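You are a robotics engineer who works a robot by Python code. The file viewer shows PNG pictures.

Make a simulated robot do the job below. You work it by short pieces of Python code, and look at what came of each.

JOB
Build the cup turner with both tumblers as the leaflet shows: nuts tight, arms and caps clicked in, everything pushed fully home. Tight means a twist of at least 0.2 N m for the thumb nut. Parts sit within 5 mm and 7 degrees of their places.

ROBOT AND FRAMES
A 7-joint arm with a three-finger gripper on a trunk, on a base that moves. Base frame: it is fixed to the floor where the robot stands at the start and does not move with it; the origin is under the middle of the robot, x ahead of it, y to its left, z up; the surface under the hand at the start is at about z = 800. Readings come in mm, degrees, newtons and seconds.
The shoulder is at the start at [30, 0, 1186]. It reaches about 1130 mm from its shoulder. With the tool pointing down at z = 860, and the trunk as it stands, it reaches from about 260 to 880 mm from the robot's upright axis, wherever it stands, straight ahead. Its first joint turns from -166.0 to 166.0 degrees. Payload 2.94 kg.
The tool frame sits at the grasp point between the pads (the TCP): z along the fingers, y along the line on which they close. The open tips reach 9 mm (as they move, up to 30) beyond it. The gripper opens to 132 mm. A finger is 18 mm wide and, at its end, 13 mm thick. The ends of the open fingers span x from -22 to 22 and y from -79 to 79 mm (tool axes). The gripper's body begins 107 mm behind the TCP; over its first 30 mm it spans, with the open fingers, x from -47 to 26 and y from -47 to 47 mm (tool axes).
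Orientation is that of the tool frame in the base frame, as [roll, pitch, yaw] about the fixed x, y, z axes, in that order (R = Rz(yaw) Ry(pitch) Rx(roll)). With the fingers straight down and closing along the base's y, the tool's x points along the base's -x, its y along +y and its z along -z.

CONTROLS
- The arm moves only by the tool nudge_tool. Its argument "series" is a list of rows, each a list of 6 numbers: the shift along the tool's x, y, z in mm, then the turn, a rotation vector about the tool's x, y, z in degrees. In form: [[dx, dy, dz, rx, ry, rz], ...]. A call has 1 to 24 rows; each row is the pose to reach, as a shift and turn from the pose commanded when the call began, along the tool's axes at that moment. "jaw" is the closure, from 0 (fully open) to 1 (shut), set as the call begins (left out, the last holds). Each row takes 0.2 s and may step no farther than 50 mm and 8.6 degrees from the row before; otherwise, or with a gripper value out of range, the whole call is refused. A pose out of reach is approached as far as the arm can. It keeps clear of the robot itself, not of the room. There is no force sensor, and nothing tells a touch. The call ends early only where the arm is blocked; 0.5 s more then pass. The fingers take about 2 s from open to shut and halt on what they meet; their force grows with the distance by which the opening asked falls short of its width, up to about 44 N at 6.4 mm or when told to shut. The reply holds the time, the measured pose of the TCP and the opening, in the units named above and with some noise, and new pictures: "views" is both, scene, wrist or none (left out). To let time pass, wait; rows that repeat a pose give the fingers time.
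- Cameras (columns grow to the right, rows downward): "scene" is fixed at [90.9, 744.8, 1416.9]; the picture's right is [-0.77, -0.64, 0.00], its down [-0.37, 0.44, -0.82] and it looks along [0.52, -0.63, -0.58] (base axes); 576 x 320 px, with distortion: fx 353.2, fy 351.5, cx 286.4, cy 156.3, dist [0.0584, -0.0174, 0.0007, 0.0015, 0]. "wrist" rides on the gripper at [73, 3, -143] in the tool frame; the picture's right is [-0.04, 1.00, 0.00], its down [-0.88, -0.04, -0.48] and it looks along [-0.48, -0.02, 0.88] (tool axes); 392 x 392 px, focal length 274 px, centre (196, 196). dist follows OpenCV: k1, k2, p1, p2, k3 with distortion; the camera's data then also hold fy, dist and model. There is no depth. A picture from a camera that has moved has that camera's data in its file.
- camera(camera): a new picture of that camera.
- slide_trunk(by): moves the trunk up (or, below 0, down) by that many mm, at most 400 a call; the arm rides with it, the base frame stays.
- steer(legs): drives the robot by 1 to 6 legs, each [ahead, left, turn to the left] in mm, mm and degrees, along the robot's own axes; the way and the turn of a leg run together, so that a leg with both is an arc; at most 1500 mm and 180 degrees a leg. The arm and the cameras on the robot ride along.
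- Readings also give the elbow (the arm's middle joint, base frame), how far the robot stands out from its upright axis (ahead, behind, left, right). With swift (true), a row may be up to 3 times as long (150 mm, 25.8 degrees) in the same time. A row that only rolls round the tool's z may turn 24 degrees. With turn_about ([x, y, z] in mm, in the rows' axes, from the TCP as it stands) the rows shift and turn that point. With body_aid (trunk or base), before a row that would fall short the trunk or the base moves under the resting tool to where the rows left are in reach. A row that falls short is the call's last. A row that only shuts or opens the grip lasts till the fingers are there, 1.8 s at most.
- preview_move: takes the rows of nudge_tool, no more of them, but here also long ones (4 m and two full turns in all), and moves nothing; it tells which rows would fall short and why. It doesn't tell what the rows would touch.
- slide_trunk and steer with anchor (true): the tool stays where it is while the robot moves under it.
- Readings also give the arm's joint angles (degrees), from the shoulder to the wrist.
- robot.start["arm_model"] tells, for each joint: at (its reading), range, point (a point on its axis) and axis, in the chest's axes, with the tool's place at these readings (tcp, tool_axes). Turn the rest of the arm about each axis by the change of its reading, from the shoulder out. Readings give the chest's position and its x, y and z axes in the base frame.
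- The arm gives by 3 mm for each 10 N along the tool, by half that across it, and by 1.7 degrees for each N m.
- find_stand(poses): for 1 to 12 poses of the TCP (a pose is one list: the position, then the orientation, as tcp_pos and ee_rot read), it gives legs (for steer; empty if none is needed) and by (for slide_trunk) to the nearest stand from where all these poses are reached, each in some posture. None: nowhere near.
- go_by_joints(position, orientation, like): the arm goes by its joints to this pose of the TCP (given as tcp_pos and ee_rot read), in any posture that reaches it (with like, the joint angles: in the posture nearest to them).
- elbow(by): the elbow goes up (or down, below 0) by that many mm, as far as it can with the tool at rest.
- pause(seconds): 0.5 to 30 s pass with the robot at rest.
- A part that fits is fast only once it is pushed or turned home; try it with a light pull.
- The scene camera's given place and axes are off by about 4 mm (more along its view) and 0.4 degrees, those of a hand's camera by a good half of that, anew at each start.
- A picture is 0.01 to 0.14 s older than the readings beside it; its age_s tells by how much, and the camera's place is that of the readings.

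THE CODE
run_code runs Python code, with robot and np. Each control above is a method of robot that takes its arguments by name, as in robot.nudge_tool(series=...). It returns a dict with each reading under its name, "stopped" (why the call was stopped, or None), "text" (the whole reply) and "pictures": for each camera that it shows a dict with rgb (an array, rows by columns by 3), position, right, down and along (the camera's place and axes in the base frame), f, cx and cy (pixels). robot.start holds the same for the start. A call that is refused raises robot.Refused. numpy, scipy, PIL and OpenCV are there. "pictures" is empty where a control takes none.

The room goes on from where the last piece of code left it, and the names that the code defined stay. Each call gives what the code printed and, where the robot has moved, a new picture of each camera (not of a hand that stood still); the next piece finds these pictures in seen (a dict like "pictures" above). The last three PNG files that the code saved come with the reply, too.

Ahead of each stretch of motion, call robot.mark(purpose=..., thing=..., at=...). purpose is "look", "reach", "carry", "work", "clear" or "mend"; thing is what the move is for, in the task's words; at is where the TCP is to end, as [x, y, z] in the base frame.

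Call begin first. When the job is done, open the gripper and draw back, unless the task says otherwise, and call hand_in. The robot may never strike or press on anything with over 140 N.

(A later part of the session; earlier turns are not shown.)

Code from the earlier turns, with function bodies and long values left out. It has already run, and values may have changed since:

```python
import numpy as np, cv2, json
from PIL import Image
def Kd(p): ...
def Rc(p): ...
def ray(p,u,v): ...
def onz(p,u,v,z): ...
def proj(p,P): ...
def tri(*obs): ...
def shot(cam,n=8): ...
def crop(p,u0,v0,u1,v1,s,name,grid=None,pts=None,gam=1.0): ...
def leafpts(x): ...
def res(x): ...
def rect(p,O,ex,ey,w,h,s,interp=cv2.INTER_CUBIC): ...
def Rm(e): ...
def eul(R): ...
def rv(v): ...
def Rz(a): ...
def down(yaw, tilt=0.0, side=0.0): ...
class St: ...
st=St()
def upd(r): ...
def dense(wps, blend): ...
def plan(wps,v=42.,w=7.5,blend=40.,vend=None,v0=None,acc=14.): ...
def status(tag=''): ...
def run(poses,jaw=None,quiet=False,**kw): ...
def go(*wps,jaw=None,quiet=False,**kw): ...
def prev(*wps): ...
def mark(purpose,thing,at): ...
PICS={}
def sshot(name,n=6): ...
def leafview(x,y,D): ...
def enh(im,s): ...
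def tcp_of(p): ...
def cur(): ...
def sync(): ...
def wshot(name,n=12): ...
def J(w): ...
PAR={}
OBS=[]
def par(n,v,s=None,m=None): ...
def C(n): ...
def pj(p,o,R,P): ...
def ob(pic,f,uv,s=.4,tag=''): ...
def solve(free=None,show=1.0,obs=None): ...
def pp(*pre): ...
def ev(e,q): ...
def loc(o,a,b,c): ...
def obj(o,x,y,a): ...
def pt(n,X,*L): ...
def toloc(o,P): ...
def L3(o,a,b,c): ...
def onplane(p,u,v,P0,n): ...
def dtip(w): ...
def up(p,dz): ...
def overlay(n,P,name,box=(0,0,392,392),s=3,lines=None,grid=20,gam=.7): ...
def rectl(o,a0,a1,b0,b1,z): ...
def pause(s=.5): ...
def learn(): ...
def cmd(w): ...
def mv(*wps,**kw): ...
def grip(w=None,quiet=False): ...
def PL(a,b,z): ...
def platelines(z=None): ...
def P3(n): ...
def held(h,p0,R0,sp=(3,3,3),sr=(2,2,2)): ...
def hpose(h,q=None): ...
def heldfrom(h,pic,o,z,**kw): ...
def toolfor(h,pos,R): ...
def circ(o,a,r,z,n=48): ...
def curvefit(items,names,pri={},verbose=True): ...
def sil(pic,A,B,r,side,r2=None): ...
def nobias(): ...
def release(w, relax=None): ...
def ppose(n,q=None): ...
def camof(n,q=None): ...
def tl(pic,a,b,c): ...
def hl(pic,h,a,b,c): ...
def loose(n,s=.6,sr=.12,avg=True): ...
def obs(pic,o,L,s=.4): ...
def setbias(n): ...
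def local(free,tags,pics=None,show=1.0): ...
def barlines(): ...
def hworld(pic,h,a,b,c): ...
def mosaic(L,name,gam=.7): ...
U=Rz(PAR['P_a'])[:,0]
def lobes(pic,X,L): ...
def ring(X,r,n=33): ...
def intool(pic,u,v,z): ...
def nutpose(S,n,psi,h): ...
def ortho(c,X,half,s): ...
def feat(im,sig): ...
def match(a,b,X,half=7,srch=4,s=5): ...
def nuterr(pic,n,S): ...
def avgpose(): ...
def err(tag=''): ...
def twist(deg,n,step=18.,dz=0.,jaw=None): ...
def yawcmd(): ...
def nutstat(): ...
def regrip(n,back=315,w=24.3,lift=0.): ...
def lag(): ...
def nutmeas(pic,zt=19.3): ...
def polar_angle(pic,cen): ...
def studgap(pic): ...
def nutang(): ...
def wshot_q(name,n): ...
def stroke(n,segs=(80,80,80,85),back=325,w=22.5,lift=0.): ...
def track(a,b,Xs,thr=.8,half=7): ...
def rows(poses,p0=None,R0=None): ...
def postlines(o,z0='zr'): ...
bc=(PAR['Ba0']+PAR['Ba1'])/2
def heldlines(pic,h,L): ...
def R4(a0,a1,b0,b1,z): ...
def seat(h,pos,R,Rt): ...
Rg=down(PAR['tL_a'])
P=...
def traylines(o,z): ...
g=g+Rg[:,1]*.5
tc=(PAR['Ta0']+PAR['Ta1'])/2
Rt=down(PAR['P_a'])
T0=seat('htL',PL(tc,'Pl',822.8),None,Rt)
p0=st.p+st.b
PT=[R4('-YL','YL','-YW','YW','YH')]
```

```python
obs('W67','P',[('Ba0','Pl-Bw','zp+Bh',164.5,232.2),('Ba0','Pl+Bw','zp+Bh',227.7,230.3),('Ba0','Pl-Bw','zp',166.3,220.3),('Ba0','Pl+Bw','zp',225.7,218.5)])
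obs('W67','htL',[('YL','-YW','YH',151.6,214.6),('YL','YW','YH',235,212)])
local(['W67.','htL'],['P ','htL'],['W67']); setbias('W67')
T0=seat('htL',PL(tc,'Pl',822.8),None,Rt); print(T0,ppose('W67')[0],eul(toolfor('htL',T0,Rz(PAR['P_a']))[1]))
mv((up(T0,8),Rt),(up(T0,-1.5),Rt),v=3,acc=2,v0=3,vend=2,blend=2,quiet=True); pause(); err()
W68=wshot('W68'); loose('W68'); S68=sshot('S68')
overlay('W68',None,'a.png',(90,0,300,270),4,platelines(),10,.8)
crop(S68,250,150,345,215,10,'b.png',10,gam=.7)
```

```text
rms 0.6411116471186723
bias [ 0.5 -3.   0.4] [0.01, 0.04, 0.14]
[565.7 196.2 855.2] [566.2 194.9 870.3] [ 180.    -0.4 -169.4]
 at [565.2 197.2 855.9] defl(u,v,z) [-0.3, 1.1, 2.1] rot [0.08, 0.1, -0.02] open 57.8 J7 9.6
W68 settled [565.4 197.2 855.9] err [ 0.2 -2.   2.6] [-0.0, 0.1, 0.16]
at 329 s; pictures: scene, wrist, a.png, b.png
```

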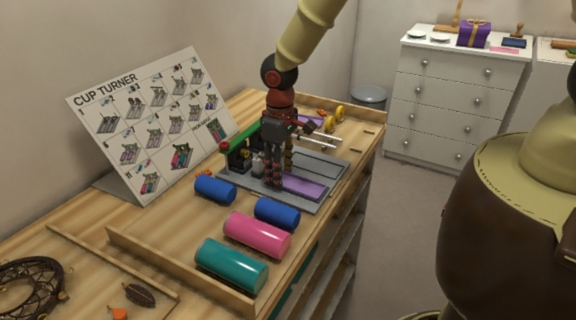

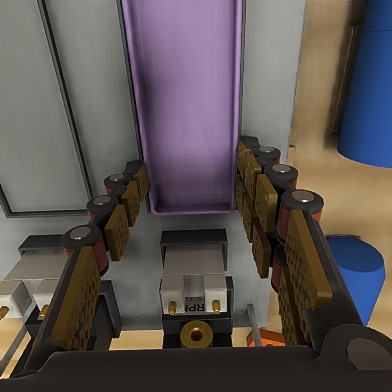

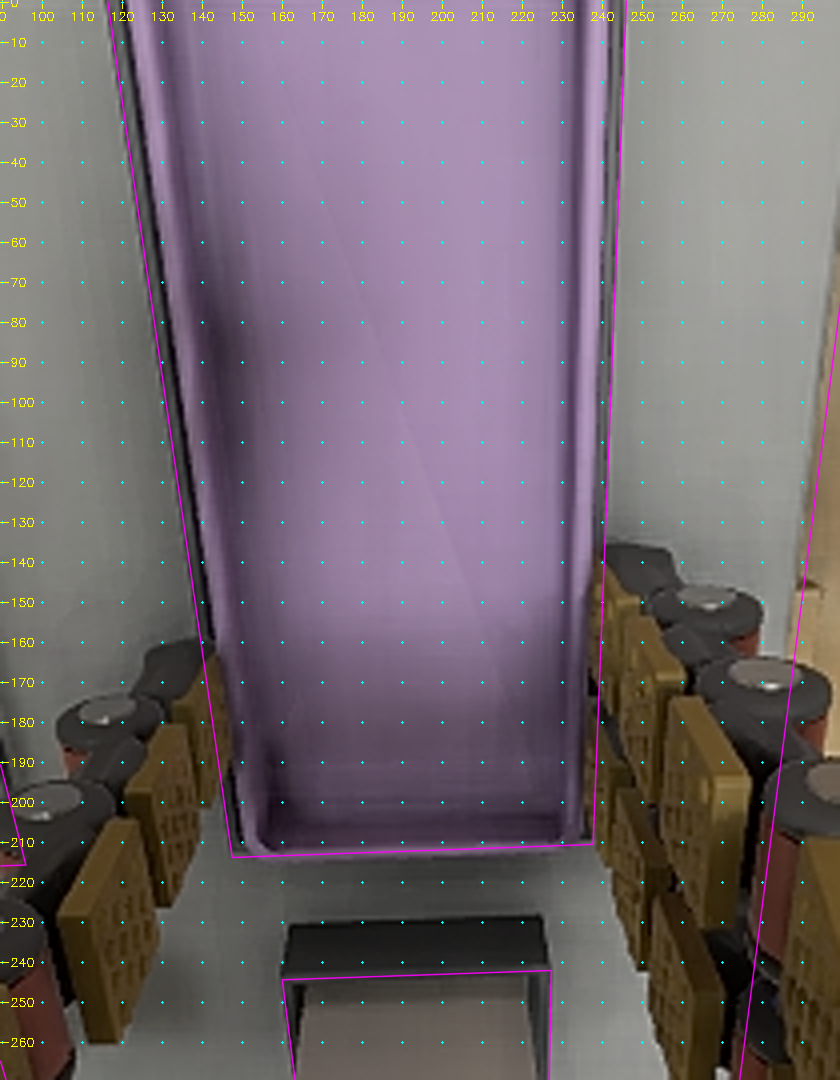

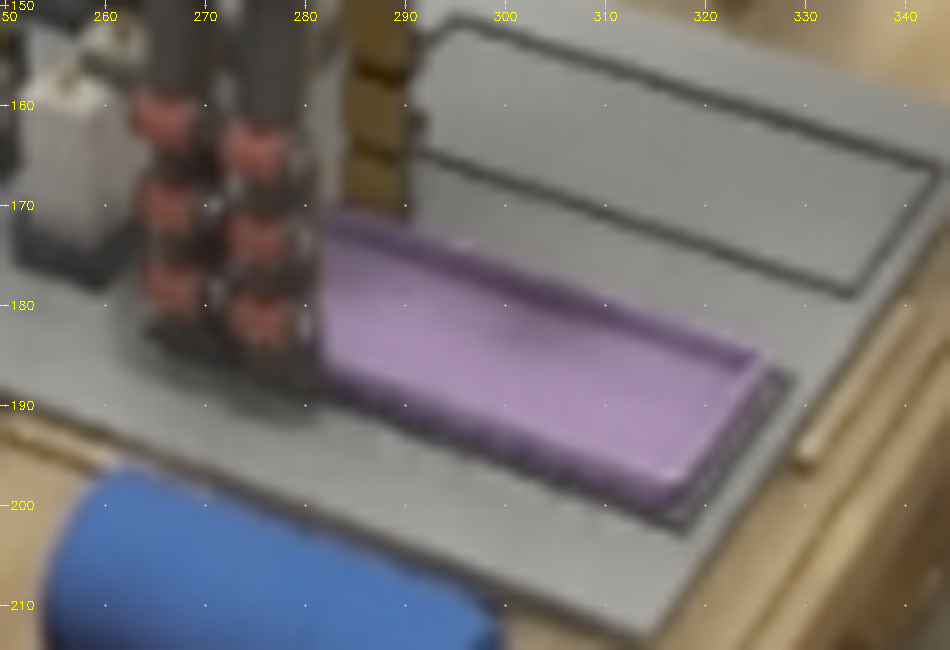

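```python
mark('clear','drip tray',up(st.p,50))
run([(up(st.p,1.5),st.R)],jaw=J(68),quiet=True)
Rg=down(PAR['tR_a']); g=L3('tR',18,0,'zr+4.5')+[0,0,dtip(57.3)]
mark('reach','drip tray',g)
p0=st.p+st.b
mv((up(p0,78)-8*U,Rt),(PL(-135,-130,945),down(14)),(up(g,92),Rg),(up(g,34),Rg),v=36,acc=7,v0=4,vend=2,blend=[30,60,35]); pause()
W69=wshot('W69'); loose('W69'); S69=sshot('S69')
overlay('W69',None,'a.png',(60,0,392,260),4,traylines('tR','zr'),10,.8)
overlay('S69',None,'b.png',(250,150,345,215),10,[rectl('P',tc-73.5,tc+73.5,'Pl-YW','Pl+YW','zp+YH')],10,.7)
```

```text
t 334.5 tcp [ 749.9 -101.1  877.6] err [-0.3 -3.8  2.5] rot err [-0.08, 0.01, -0.1] open 68.3 J [7.9, 45.1, 22.6, 63.5, -0.1, 48.5, -26.7] 
W69 settled [750.2 -99.3 876.1] err [-0.  -2.   0.9] [-0.04, 0.04, -0.04]
at 335 s; pictures: scene, wrist, a.png, b.png
```

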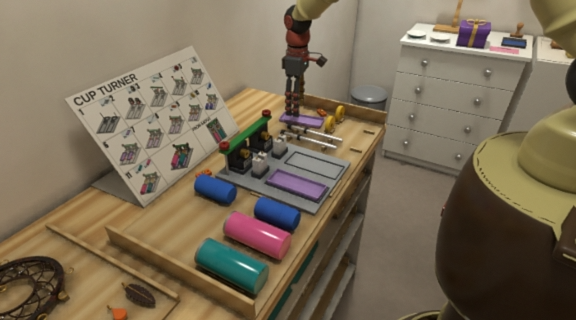

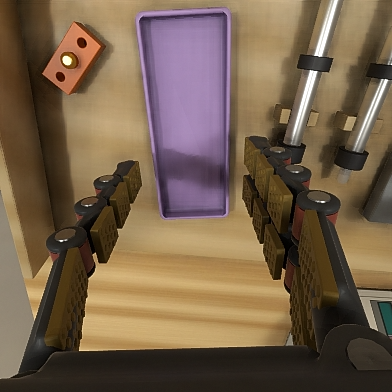

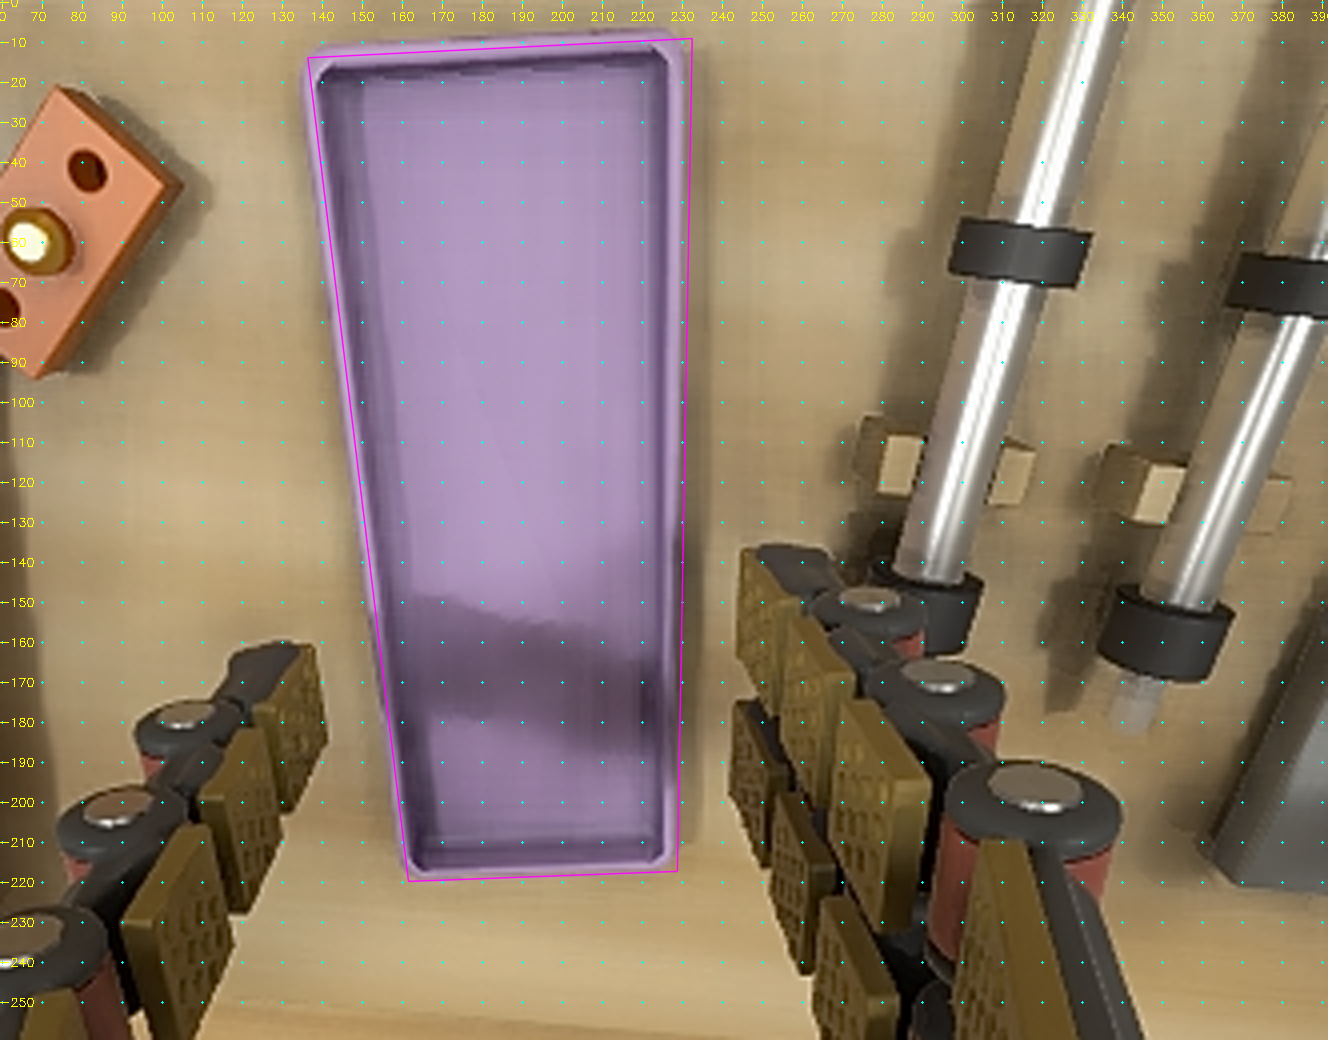

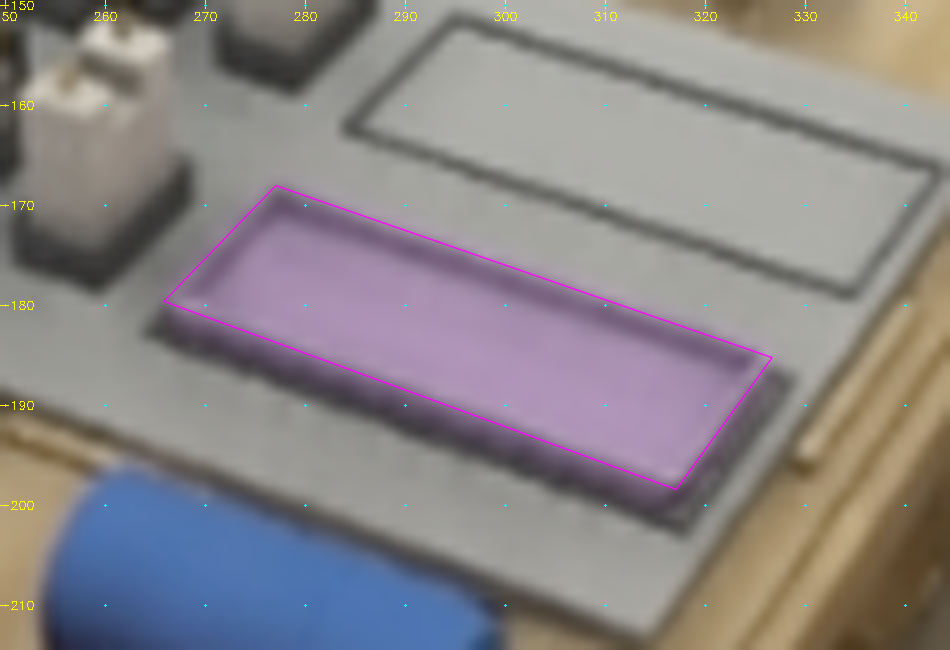

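```python
obs('W69','tR',[('-YL','-YW','zr+YH',134.7,11.8),('-YL','YW','zr+YH',230.7,6.7),('YL','-YW','zr+YH',160,219),('YL','YW','zr+YH',228.2,216.7)],.4)
local(['W69.','tR'],['tR'],['W69','W23']); setbias('W69'); print(toloc('tR',onz(C('W69'),277.5,141,832)))
Rg=down(PAR['tR_a']); g=L3('tR',18,0,'zr+4.5')+[0,0,dtip(57.3)]
mv((up(g,18),Rg),(g,Rg),v=6,acc=2,v0=3,vend=2,blend=4,quiet=True,jaw=J(65))
grip(53,True); err(); W70=wshot('W70'); loose('W70'); assert 55<st.last['opening']<60
heldfrom('htR','W70','tR','zr',sp=(1.5,1.5,.7),sr=(1,1,.7))
T0=seat('htR',PL(tc,'-Pl',822.8),None,Rt); print(T0)
mark('carry','drip tray',T0)
p0=st.p+st.b
mv((up(p0,92),Rg),(PL(-150,-150,930),down(13)),(up(T0,58)-4*U,Rt),(up(T0,16),Rt),v=32,acc=6,v0=3,vend=2,blend=[30,50,26]); pause()
W71=wshot('W71'); loose('W71')
overlay('W71',None,'a.png',(90,0,300,280),5,platelines()+heldlines('W71','htR',PT),10,.8)
```

```text
rms 0.7191314961799835
bias [ 0.3 -2.3  1.4] [-0.05, 0.03, -0.08]
[  5.7  60.8 832. ]
 at [ 749.8 -100.1  842.6] defl(u,v,z) [-0.8, 0.5, 1.0] rot [0.02, -0.24, 0.27] open 57.9 J7 -27.6
W70 settled [750.2 -99.9 842. ] err [-0.2 -1.7  1.9] [0.01, -0.24, 0.25]
[557.5  90.2 855.8]
 t 342.5 tcp [557.3  93.  870.3] err [ 0.1  0.5 -0.1] rot err [-0.09, 0.23, -0.05] open 57.9 J [-9.7, 20.8, 36.5, 93.2, 0.4, 29.3, -1.0] 
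W71 settled [556.3  92.9 868.9] err [-0.9  0.3 -1.5] [0.14, 0.08, -0.02]
at 343 s; pictures: scene, wrist, a.png
```

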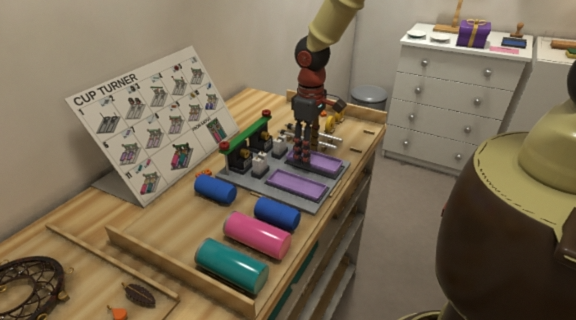

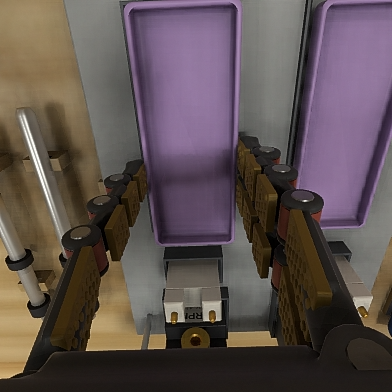

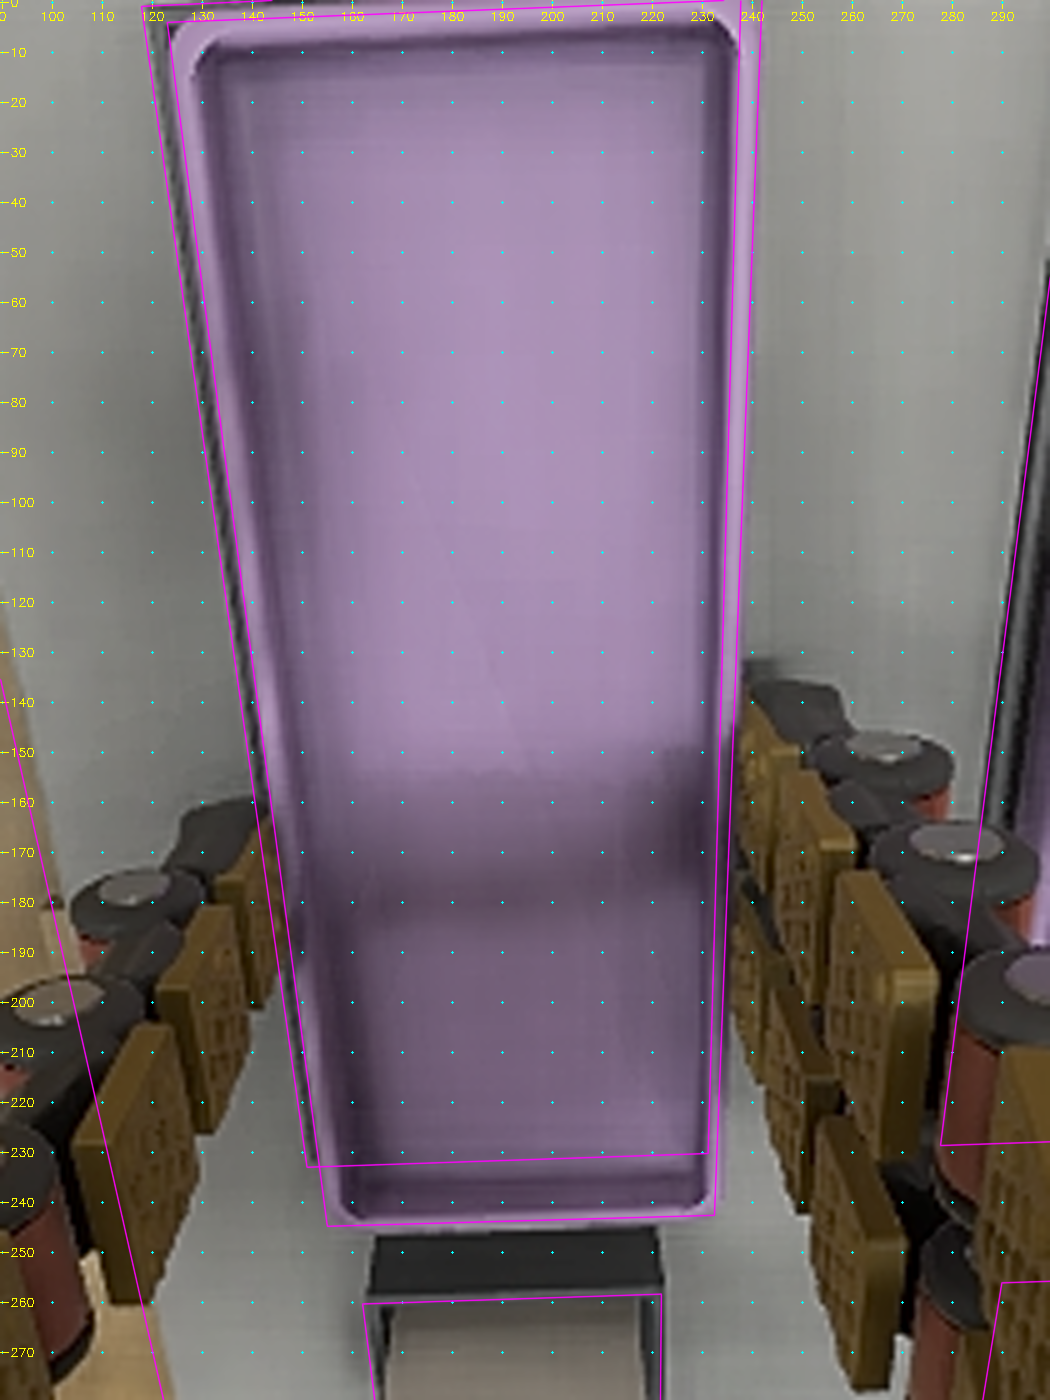

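```python
import inspect
print([ (o[0],o[2],o[4]) for o in OBS if o[0] in ('W67','W68','W69','W70','W71')])
print({k:round(v,2) for k,v in PAR.items() if not k.startswith(('W','S'))})
print(tc,bc,hpose('htR'))
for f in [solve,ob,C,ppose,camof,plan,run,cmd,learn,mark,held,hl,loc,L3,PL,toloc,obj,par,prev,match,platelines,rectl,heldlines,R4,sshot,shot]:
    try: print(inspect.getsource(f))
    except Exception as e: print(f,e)
```

```text
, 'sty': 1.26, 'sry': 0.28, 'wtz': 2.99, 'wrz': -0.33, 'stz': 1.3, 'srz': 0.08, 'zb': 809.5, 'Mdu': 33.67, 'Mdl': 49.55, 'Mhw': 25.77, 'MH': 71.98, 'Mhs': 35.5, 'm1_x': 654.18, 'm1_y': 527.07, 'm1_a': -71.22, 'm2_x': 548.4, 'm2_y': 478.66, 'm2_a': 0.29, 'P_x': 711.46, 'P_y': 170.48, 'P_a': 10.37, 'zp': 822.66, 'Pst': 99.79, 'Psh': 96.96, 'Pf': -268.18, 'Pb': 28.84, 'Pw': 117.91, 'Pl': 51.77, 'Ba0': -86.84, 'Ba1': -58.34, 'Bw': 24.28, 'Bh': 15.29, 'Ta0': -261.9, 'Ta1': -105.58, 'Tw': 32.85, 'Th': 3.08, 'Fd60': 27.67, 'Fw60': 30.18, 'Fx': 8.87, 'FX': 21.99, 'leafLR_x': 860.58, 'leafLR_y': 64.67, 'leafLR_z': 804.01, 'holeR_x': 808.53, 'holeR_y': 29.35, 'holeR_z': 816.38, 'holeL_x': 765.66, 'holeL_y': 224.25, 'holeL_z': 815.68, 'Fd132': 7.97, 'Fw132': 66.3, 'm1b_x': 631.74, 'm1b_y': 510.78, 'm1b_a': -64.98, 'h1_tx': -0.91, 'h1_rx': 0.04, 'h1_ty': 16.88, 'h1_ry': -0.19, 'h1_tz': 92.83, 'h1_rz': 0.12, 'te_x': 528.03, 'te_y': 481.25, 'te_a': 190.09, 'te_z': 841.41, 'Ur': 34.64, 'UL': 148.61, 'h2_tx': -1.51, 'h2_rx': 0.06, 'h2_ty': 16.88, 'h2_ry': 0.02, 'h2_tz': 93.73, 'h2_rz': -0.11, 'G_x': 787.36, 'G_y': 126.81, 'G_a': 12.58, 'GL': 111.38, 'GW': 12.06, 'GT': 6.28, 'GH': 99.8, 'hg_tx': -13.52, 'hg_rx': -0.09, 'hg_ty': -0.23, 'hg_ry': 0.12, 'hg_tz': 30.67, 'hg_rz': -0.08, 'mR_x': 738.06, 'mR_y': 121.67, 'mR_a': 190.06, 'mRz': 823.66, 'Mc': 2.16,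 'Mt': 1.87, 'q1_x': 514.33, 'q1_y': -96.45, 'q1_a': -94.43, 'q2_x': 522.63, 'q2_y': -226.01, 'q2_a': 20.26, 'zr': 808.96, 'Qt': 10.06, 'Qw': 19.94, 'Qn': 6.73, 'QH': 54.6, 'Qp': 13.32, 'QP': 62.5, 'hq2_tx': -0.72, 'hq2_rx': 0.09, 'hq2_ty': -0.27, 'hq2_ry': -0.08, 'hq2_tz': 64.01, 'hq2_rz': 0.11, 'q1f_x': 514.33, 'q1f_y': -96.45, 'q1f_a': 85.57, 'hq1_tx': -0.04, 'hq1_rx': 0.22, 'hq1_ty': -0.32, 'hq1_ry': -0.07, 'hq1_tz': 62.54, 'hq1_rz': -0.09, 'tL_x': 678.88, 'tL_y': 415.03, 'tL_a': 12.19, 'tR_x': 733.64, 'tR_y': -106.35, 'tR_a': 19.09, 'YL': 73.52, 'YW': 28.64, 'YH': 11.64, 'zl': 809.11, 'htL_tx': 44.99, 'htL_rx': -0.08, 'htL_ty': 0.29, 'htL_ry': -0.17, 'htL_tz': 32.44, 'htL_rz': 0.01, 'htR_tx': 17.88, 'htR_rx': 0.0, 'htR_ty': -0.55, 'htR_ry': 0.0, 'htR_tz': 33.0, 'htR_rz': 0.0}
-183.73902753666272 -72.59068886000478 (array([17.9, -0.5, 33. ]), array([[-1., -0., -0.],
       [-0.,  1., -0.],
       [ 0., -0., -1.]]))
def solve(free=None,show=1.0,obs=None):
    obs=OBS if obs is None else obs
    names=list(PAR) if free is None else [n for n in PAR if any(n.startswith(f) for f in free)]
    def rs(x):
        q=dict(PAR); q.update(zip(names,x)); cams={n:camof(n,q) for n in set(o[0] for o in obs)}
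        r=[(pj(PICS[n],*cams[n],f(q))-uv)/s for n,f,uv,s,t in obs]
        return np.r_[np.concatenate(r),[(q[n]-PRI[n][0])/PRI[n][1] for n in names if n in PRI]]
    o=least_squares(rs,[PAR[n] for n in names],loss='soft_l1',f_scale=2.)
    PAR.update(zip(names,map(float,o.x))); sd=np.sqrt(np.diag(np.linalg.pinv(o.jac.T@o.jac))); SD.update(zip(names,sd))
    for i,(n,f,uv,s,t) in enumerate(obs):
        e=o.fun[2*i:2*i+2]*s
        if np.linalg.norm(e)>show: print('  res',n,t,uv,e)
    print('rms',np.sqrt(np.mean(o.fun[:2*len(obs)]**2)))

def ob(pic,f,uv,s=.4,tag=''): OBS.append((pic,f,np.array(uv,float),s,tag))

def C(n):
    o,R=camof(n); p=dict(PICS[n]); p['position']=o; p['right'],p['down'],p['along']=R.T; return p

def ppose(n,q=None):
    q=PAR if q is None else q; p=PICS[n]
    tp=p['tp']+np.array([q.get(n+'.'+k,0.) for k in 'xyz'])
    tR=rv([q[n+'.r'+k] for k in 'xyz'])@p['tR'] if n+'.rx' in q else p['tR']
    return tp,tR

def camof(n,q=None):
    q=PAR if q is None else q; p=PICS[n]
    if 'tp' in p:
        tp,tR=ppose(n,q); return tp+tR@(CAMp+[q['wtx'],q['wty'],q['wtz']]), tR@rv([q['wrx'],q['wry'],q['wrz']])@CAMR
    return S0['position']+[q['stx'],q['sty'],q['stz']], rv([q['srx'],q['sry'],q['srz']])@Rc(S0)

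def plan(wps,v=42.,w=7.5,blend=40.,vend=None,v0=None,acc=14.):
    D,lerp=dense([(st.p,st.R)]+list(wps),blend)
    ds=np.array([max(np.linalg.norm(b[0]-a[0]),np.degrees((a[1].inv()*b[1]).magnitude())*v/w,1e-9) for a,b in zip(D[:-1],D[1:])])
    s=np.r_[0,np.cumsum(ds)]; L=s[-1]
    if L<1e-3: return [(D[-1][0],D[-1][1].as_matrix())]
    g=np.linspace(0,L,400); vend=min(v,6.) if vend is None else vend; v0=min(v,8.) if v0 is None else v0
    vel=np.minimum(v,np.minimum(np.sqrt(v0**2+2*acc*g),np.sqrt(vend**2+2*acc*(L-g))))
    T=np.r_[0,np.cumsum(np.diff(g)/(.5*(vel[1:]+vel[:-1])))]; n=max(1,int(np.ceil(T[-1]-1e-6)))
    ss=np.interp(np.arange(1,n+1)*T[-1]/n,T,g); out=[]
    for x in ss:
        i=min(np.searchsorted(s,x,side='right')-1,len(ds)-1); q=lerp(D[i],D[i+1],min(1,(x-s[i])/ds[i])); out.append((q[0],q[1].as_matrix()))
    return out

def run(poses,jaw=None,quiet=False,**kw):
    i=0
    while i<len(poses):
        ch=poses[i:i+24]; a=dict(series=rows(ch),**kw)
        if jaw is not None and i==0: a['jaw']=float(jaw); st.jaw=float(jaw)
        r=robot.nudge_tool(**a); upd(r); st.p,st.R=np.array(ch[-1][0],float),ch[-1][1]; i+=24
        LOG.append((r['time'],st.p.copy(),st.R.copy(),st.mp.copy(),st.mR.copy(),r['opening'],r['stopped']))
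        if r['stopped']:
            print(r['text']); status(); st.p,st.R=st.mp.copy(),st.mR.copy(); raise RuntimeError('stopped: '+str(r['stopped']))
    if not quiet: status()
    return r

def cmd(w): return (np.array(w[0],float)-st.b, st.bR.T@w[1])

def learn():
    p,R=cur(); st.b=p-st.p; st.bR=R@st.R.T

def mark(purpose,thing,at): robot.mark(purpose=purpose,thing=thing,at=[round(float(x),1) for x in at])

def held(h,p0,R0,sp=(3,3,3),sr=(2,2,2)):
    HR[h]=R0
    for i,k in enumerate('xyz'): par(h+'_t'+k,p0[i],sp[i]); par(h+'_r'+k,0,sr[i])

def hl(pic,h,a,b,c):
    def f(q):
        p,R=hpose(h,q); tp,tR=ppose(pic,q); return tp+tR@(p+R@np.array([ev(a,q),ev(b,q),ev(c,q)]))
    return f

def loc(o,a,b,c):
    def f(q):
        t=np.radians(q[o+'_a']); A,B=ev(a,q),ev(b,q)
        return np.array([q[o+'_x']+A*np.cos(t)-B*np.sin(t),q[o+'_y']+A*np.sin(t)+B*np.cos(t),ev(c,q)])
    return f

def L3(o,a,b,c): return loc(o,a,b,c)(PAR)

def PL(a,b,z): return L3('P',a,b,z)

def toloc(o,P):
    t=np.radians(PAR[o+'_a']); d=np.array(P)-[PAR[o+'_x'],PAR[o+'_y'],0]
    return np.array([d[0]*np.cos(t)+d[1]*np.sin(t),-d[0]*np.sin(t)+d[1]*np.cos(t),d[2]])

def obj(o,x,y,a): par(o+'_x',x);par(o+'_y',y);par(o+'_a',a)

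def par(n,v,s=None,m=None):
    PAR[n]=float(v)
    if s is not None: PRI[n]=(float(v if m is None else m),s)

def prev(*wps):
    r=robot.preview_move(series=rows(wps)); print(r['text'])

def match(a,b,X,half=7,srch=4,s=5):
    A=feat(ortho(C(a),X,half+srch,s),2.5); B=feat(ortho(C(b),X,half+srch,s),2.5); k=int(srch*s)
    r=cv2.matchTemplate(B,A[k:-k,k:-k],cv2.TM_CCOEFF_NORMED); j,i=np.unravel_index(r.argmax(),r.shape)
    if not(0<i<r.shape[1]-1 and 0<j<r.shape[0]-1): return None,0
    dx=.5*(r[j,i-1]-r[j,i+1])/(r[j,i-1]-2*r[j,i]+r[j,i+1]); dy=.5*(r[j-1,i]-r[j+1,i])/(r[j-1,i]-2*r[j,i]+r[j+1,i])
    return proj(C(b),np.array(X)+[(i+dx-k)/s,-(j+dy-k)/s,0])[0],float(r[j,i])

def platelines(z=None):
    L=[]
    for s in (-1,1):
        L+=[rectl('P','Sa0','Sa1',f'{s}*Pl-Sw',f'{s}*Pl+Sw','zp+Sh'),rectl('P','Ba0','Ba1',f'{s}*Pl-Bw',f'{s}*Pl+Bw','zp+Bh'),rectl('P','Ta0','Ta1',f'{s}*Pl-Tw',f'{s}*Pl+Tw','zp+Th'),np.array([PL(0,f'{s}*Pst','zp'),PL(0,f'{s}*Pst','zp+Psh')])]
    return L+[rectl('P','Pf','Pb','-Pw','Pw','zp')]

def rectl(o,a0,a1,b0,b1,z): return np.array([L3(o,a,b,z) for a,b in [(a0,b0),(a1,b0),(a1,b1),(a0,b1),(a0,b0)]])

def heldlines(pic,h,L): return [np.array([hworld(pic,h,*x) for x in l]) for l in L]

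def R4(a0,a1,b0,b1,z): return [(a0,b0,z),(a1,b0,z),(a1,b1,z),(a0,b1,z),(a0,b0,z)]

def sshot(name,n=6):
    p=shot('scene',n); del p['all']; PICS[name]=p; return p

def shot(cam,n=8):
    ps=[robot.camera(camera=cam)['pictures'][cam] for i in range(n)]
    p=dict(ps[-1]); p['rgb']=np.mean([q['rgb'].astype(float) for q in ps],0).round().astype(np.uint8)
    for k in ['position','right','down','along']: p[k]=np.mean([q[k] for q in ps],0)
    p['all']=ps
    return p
at 343 s; pictures: none, as the robot has not moved
```

```python
for o in OBS:
    if o[0] in ('W67','W68','W69','W70','W71'): print(o[0],o[2].tolist(),o[4])
overlay('W71',None,'a.png',lines=platelines()+heldlines('W71','htR',[R4('-YL','YL','-YW','YW','YH')]),s=3)
```

```text
W67 [164.5, 232.2] P Ba0 Pl-Bw zp+Bh
W67 [227.7, 230.3] P Ba0 Pl+Bw zp+Bh
W67 [166.3, 220.3] P Ba0 Pl-Bw zp
W67 [225.7, 218.5] P Ba0 Pl+Bw zp
W67 [151.6, 214.6] htL YL -YW YH
W67 [235.0, 212.0] htL YL YW YH
W69 [134.7, 11.8] tR -YL -YW zr+YH
W69 [230.7, 6.7] tR -YL YW zr+YH
W69 [160.0, 219.0] tR YL -YW zr+YH
W69 [228.2, 216.7] tR YL YW zr+YH
at 343 s; pictures: a.png
```

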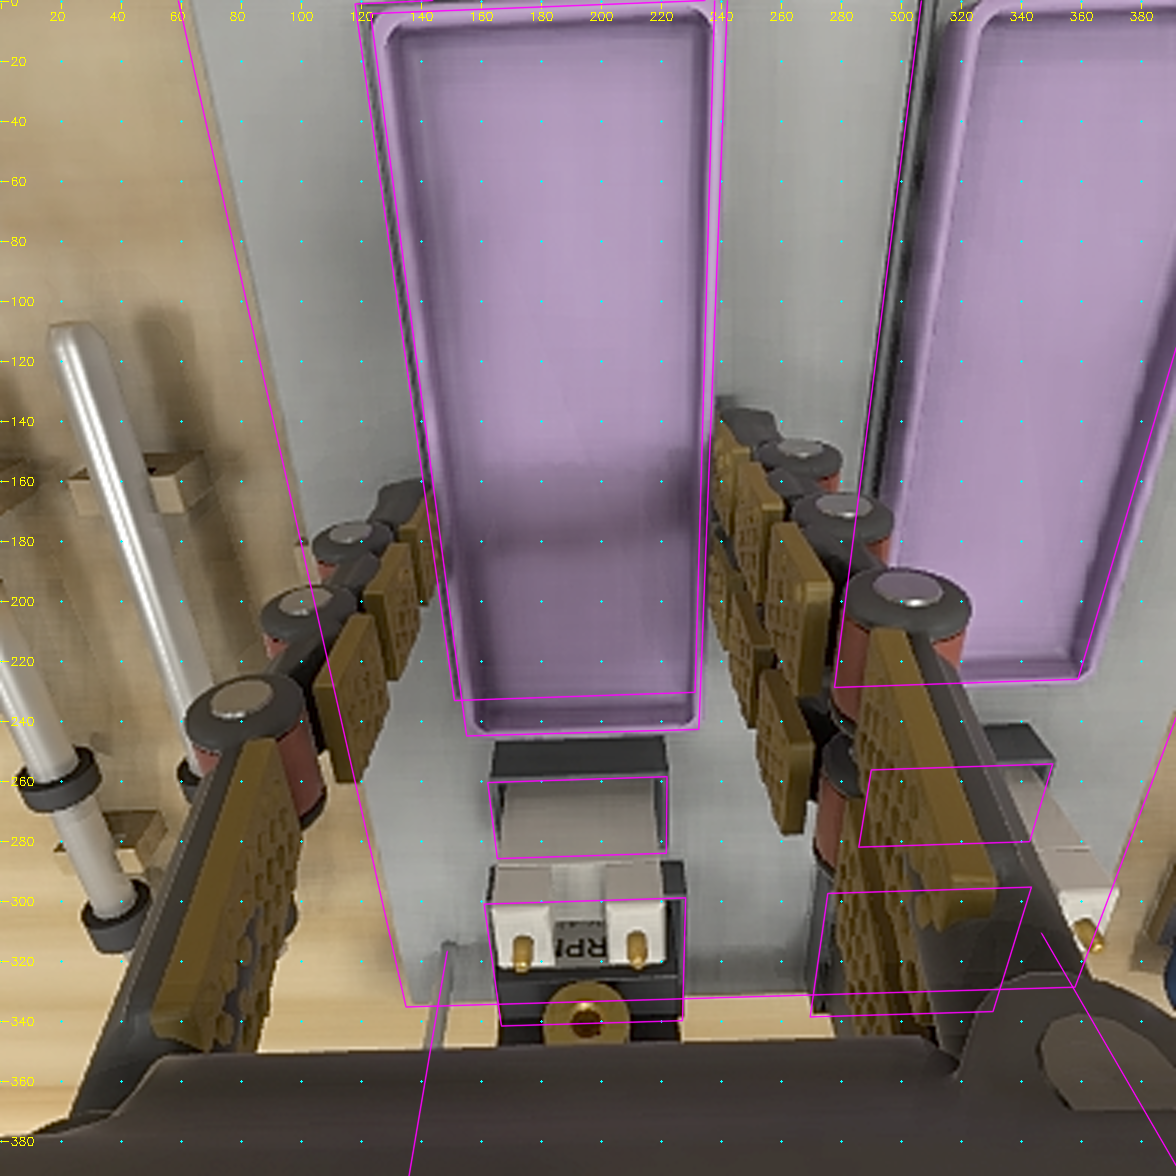

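```python
obs('W71','P',[('Ba0','-Pl-Bw','zp+Bh',162.5,260),('Ba0','-Pl+Bw','zp+Bh',222.3,258.3),('Ba0','-Pl-Bw','zp',164,246.7),('Ba0','-Pl+Bw','zp',221,245)])
obs('W71','htR',[('YL','-YW','YH',155,244.8),('YL','YW','YH',232.5,242.7)])
local(['W71.','htR_tx','htR_ty'],['P ','htR'],['W71'],show=.5)
setbias('W71')
Rt=down(PAR['P_a'])
T0=seat('htR',PL(tc,'-Pl',822.8),None,Rt); print(T0,ppose('W71')[0],hpose('htR')[0])
mark('carry','right drip tray',T0)
mv((up(T0,7),Rt),(up(T0,-1.5),Rt),v=4,blend=3); pause(); err()
wshot('W72'); loose('W72')
overlay('W72',None,'a.png',lines=platelines()+heldlines('W72','htR',[R4('-YL','YL','-YW','YW','YH')]),s=3)
```

```text
res W71 P Ba0 -Pl+Bw zp+Bh [222.3 258.3] [-0.  -0.7]
  res W71 P Ba0 -Pl-Bw zp [164.  246.7] [0.3 0.8]
  res W71 P Ba0 -Pl+Bw zp [221. 245.] [-0.3  0.6]
rms 0.9833815429283363
bias [ 0.2  0.1 -0.8] [0.01, 0.11, -0.04]
[557.4  90.1 855.8] [557.4  92.6 869.5] [17.7 -0.4 33. ]
 t 344.3 tcp [557.4  87.6 856.7] err [ 0.2 -2.4  1.6] rot err [-0.17, -0.02, -0.11] open 57.9 J [-9.5, 22.6, 35.9, 93.6, -0.4, 27.6, -0.4] 
 at [557.7  89.4 855.6] defl(u,v,z) [0.2, -0.8, 1.3] rot [-0.27, -0.17, -0.03] open 57.9 J7 -0.2
W72 settled [557.5  89.7 855.2] err [ 0.3 -0.3  0.1] [-0.35, -0.1, -0.03]
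at 345 s; pictures: scene, wrist, a.png
```

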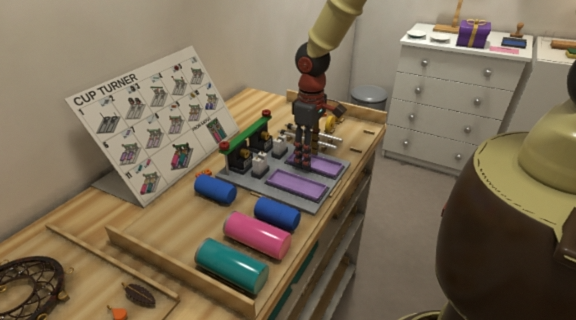

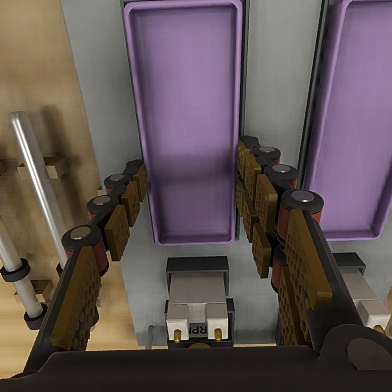

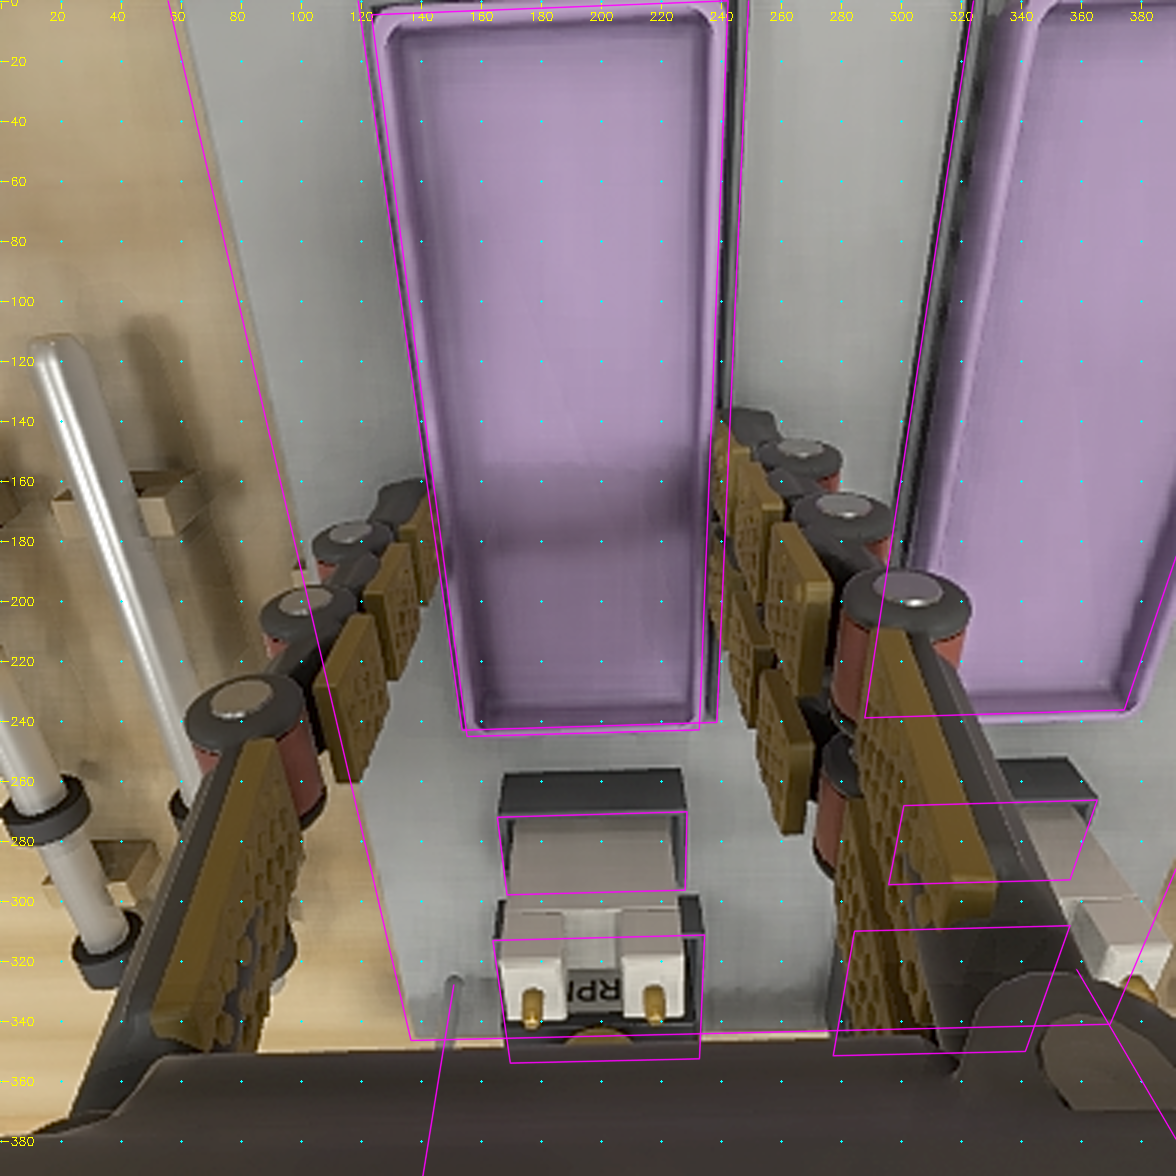

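```python
ims=[]
for n in ['W69','W55','W39','W25','W9','W1']:
    im=crop(PICS[n],0,0,392,392,2,'t.png',40,gam=.8); cv2.putText(im,n,(20,770),0,1,(255,255,255),2); ims.append(im)
Image.fromarray(np.vstack([np.hstack(ims[:2]),np.hstack(ims[2:4])])).save('a.png')
Image.fromarray(np.hstack(ims[4:])).save('b.png')
import os; os.remove('t.png')
for n in ['W69','W55','W39','W25','W9','W1','W0','W70']:
    print(n,ppose(n)[0],eul(ppose(n)[1]) if callable(eul) else '', n+'.x' in PAR)
```

```text
W69 [750.5 -99.5 876.6] [-179.9   -0.  -161.2] True
W55 [728.9  72.2 961.3] [ 179.8   -0.1 -160.1] True
W39 [ 579.1 -160.9  880. ] [ 179.9   -0.1 -170.3] True
W25 [729.8  71.2 986.1] [-179.9    0.2  -10.2] True
W9 [721.1 119.2 948.4] [-179.9    0.2  100.5] True
W1 [ 645.   125.3 1020.3] [-179.9    0.  -170.1] True
W0 [ 493.4  -72.7 1061.5] [ 180.   -0. -180.] True
W70 [ 749.8 -100.1  842.6] [-179.9    0.2 -160.6] True
at 345 s; pictures: a.png, b.png
```

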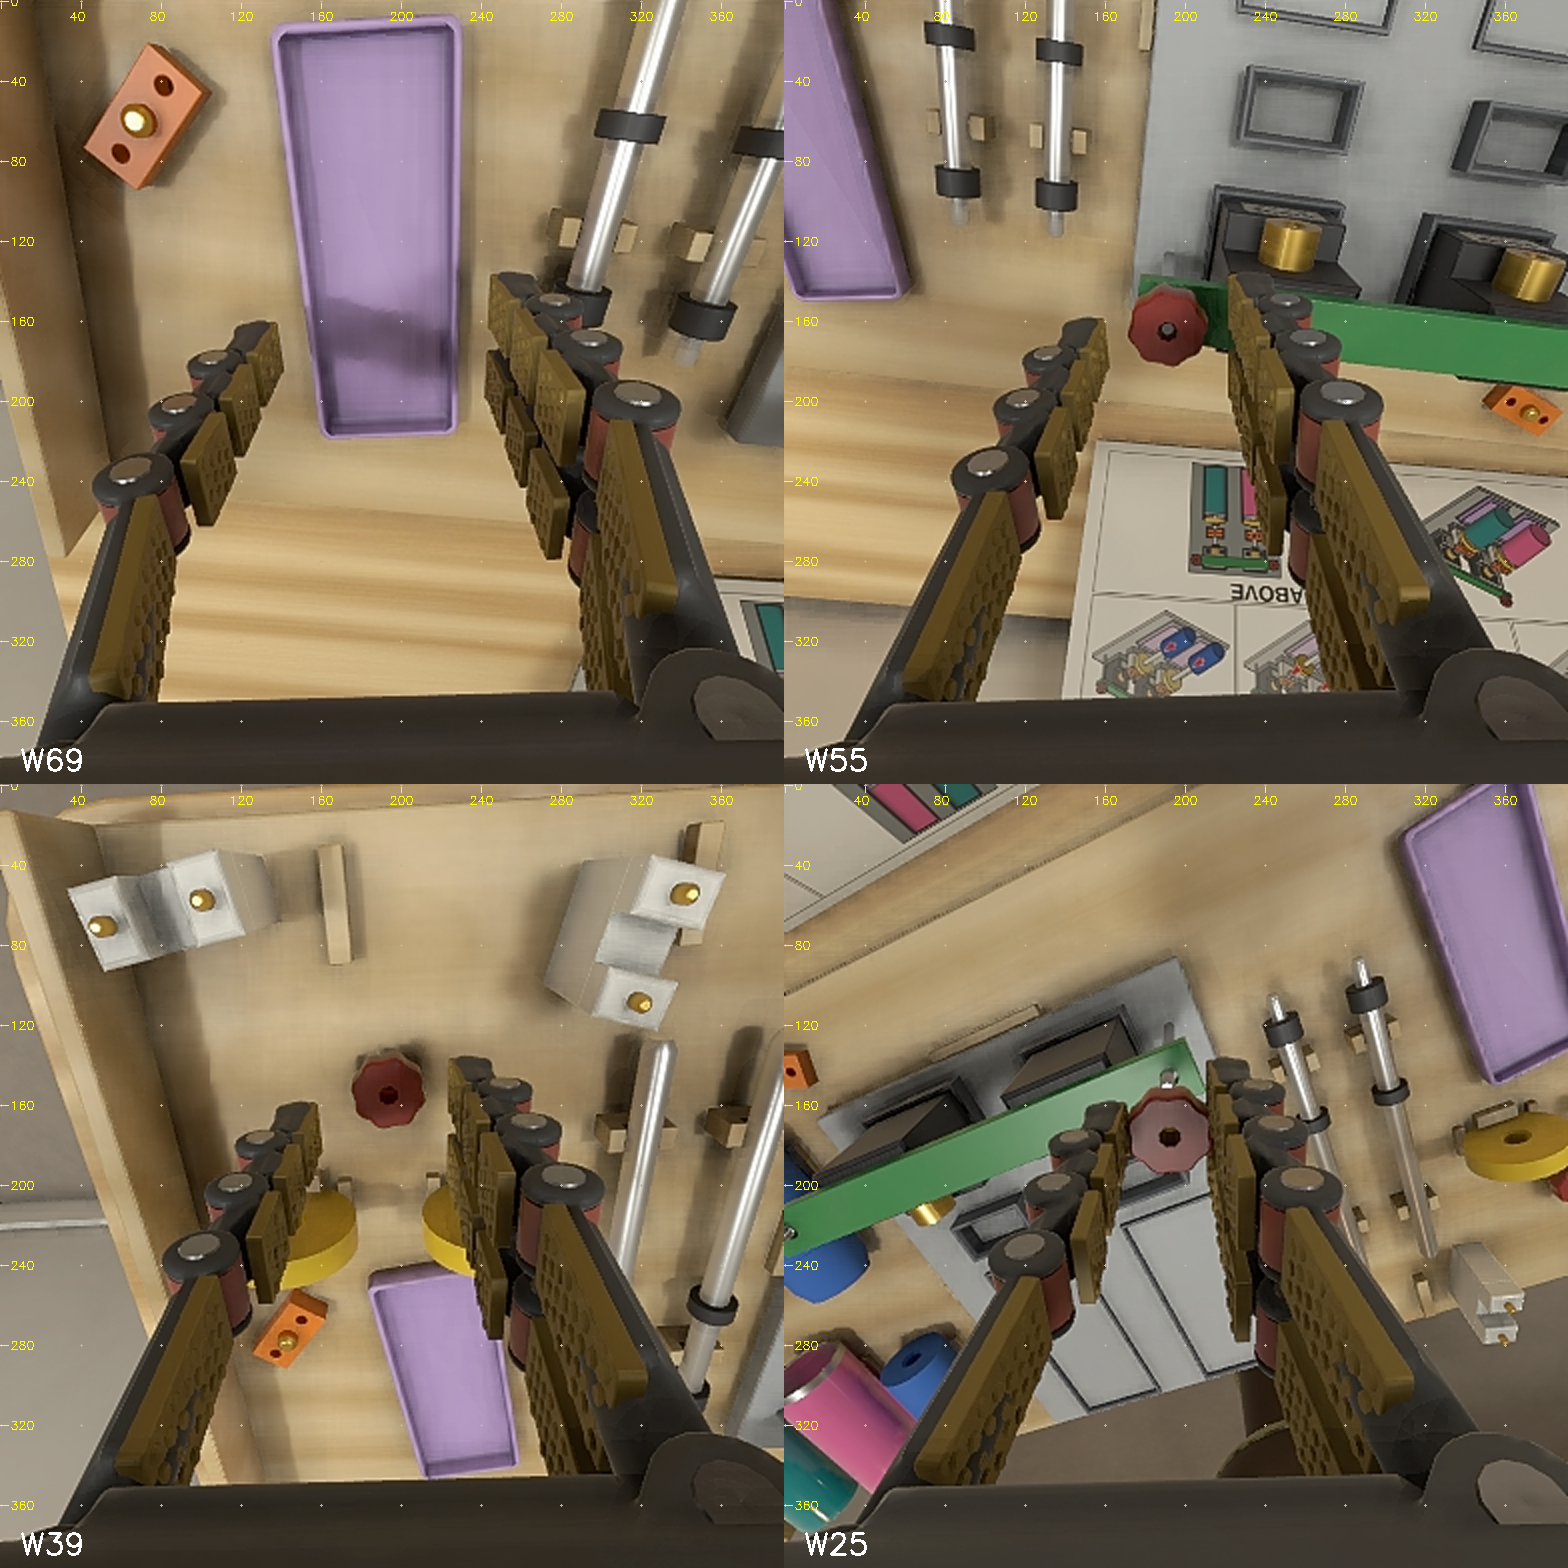

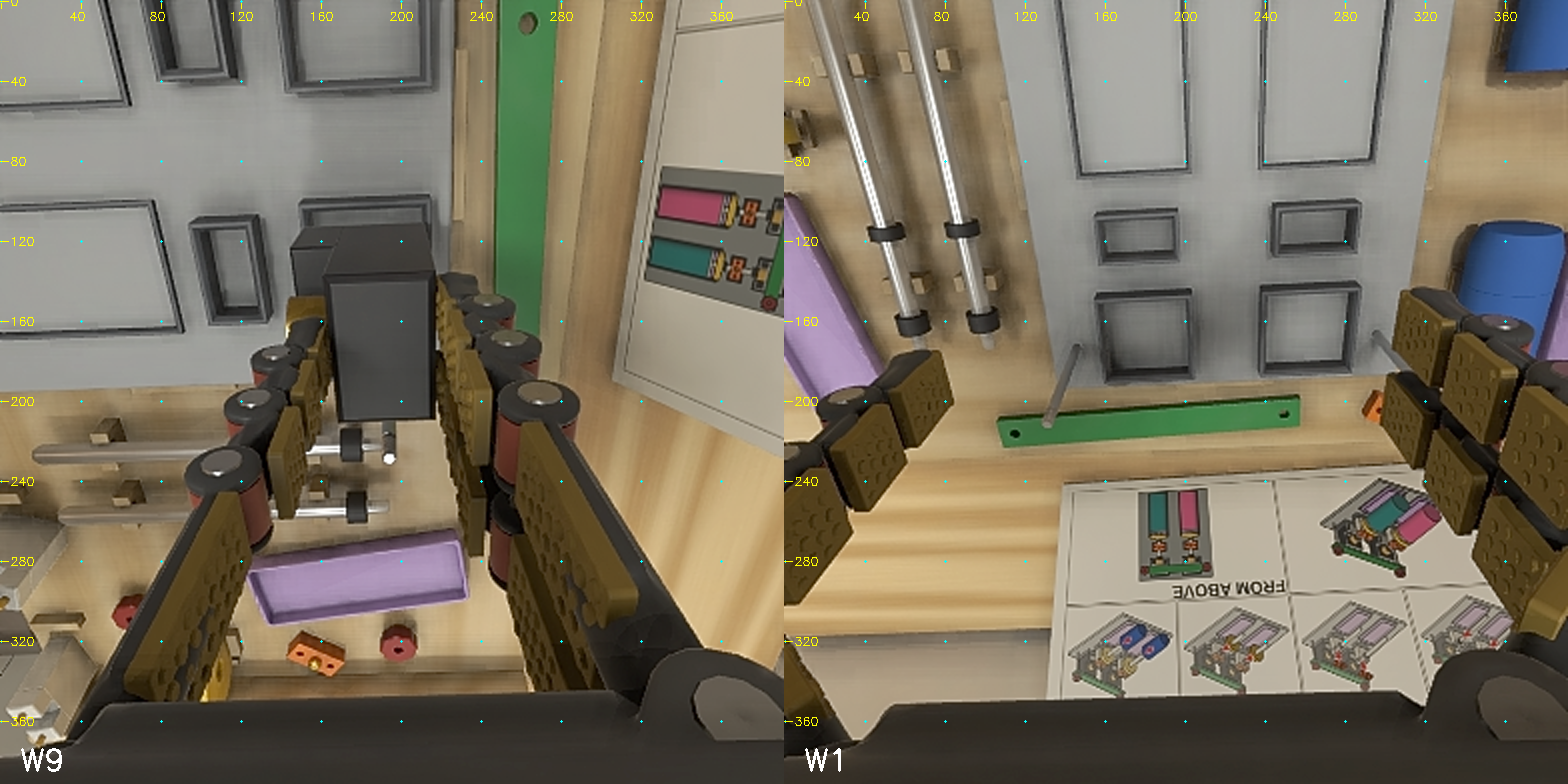

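```python
mosaic([(PICS['W69'],(270,30,392,200),6),(PICS['W55'],(60,0,170,130),7)],'a.png',gam=.8)
mosaic([(PICS['W25'],(230,75,340,245),6),(PICS['W72'],(0,100,110,345),4)],'b.png',gam=.8)
mosaic([(PICS['W9'],(10,200,210,275),7)],'c.png',gam=.8)
```

```text
at 345 s; pictures: a.png, b.png, c.png
```

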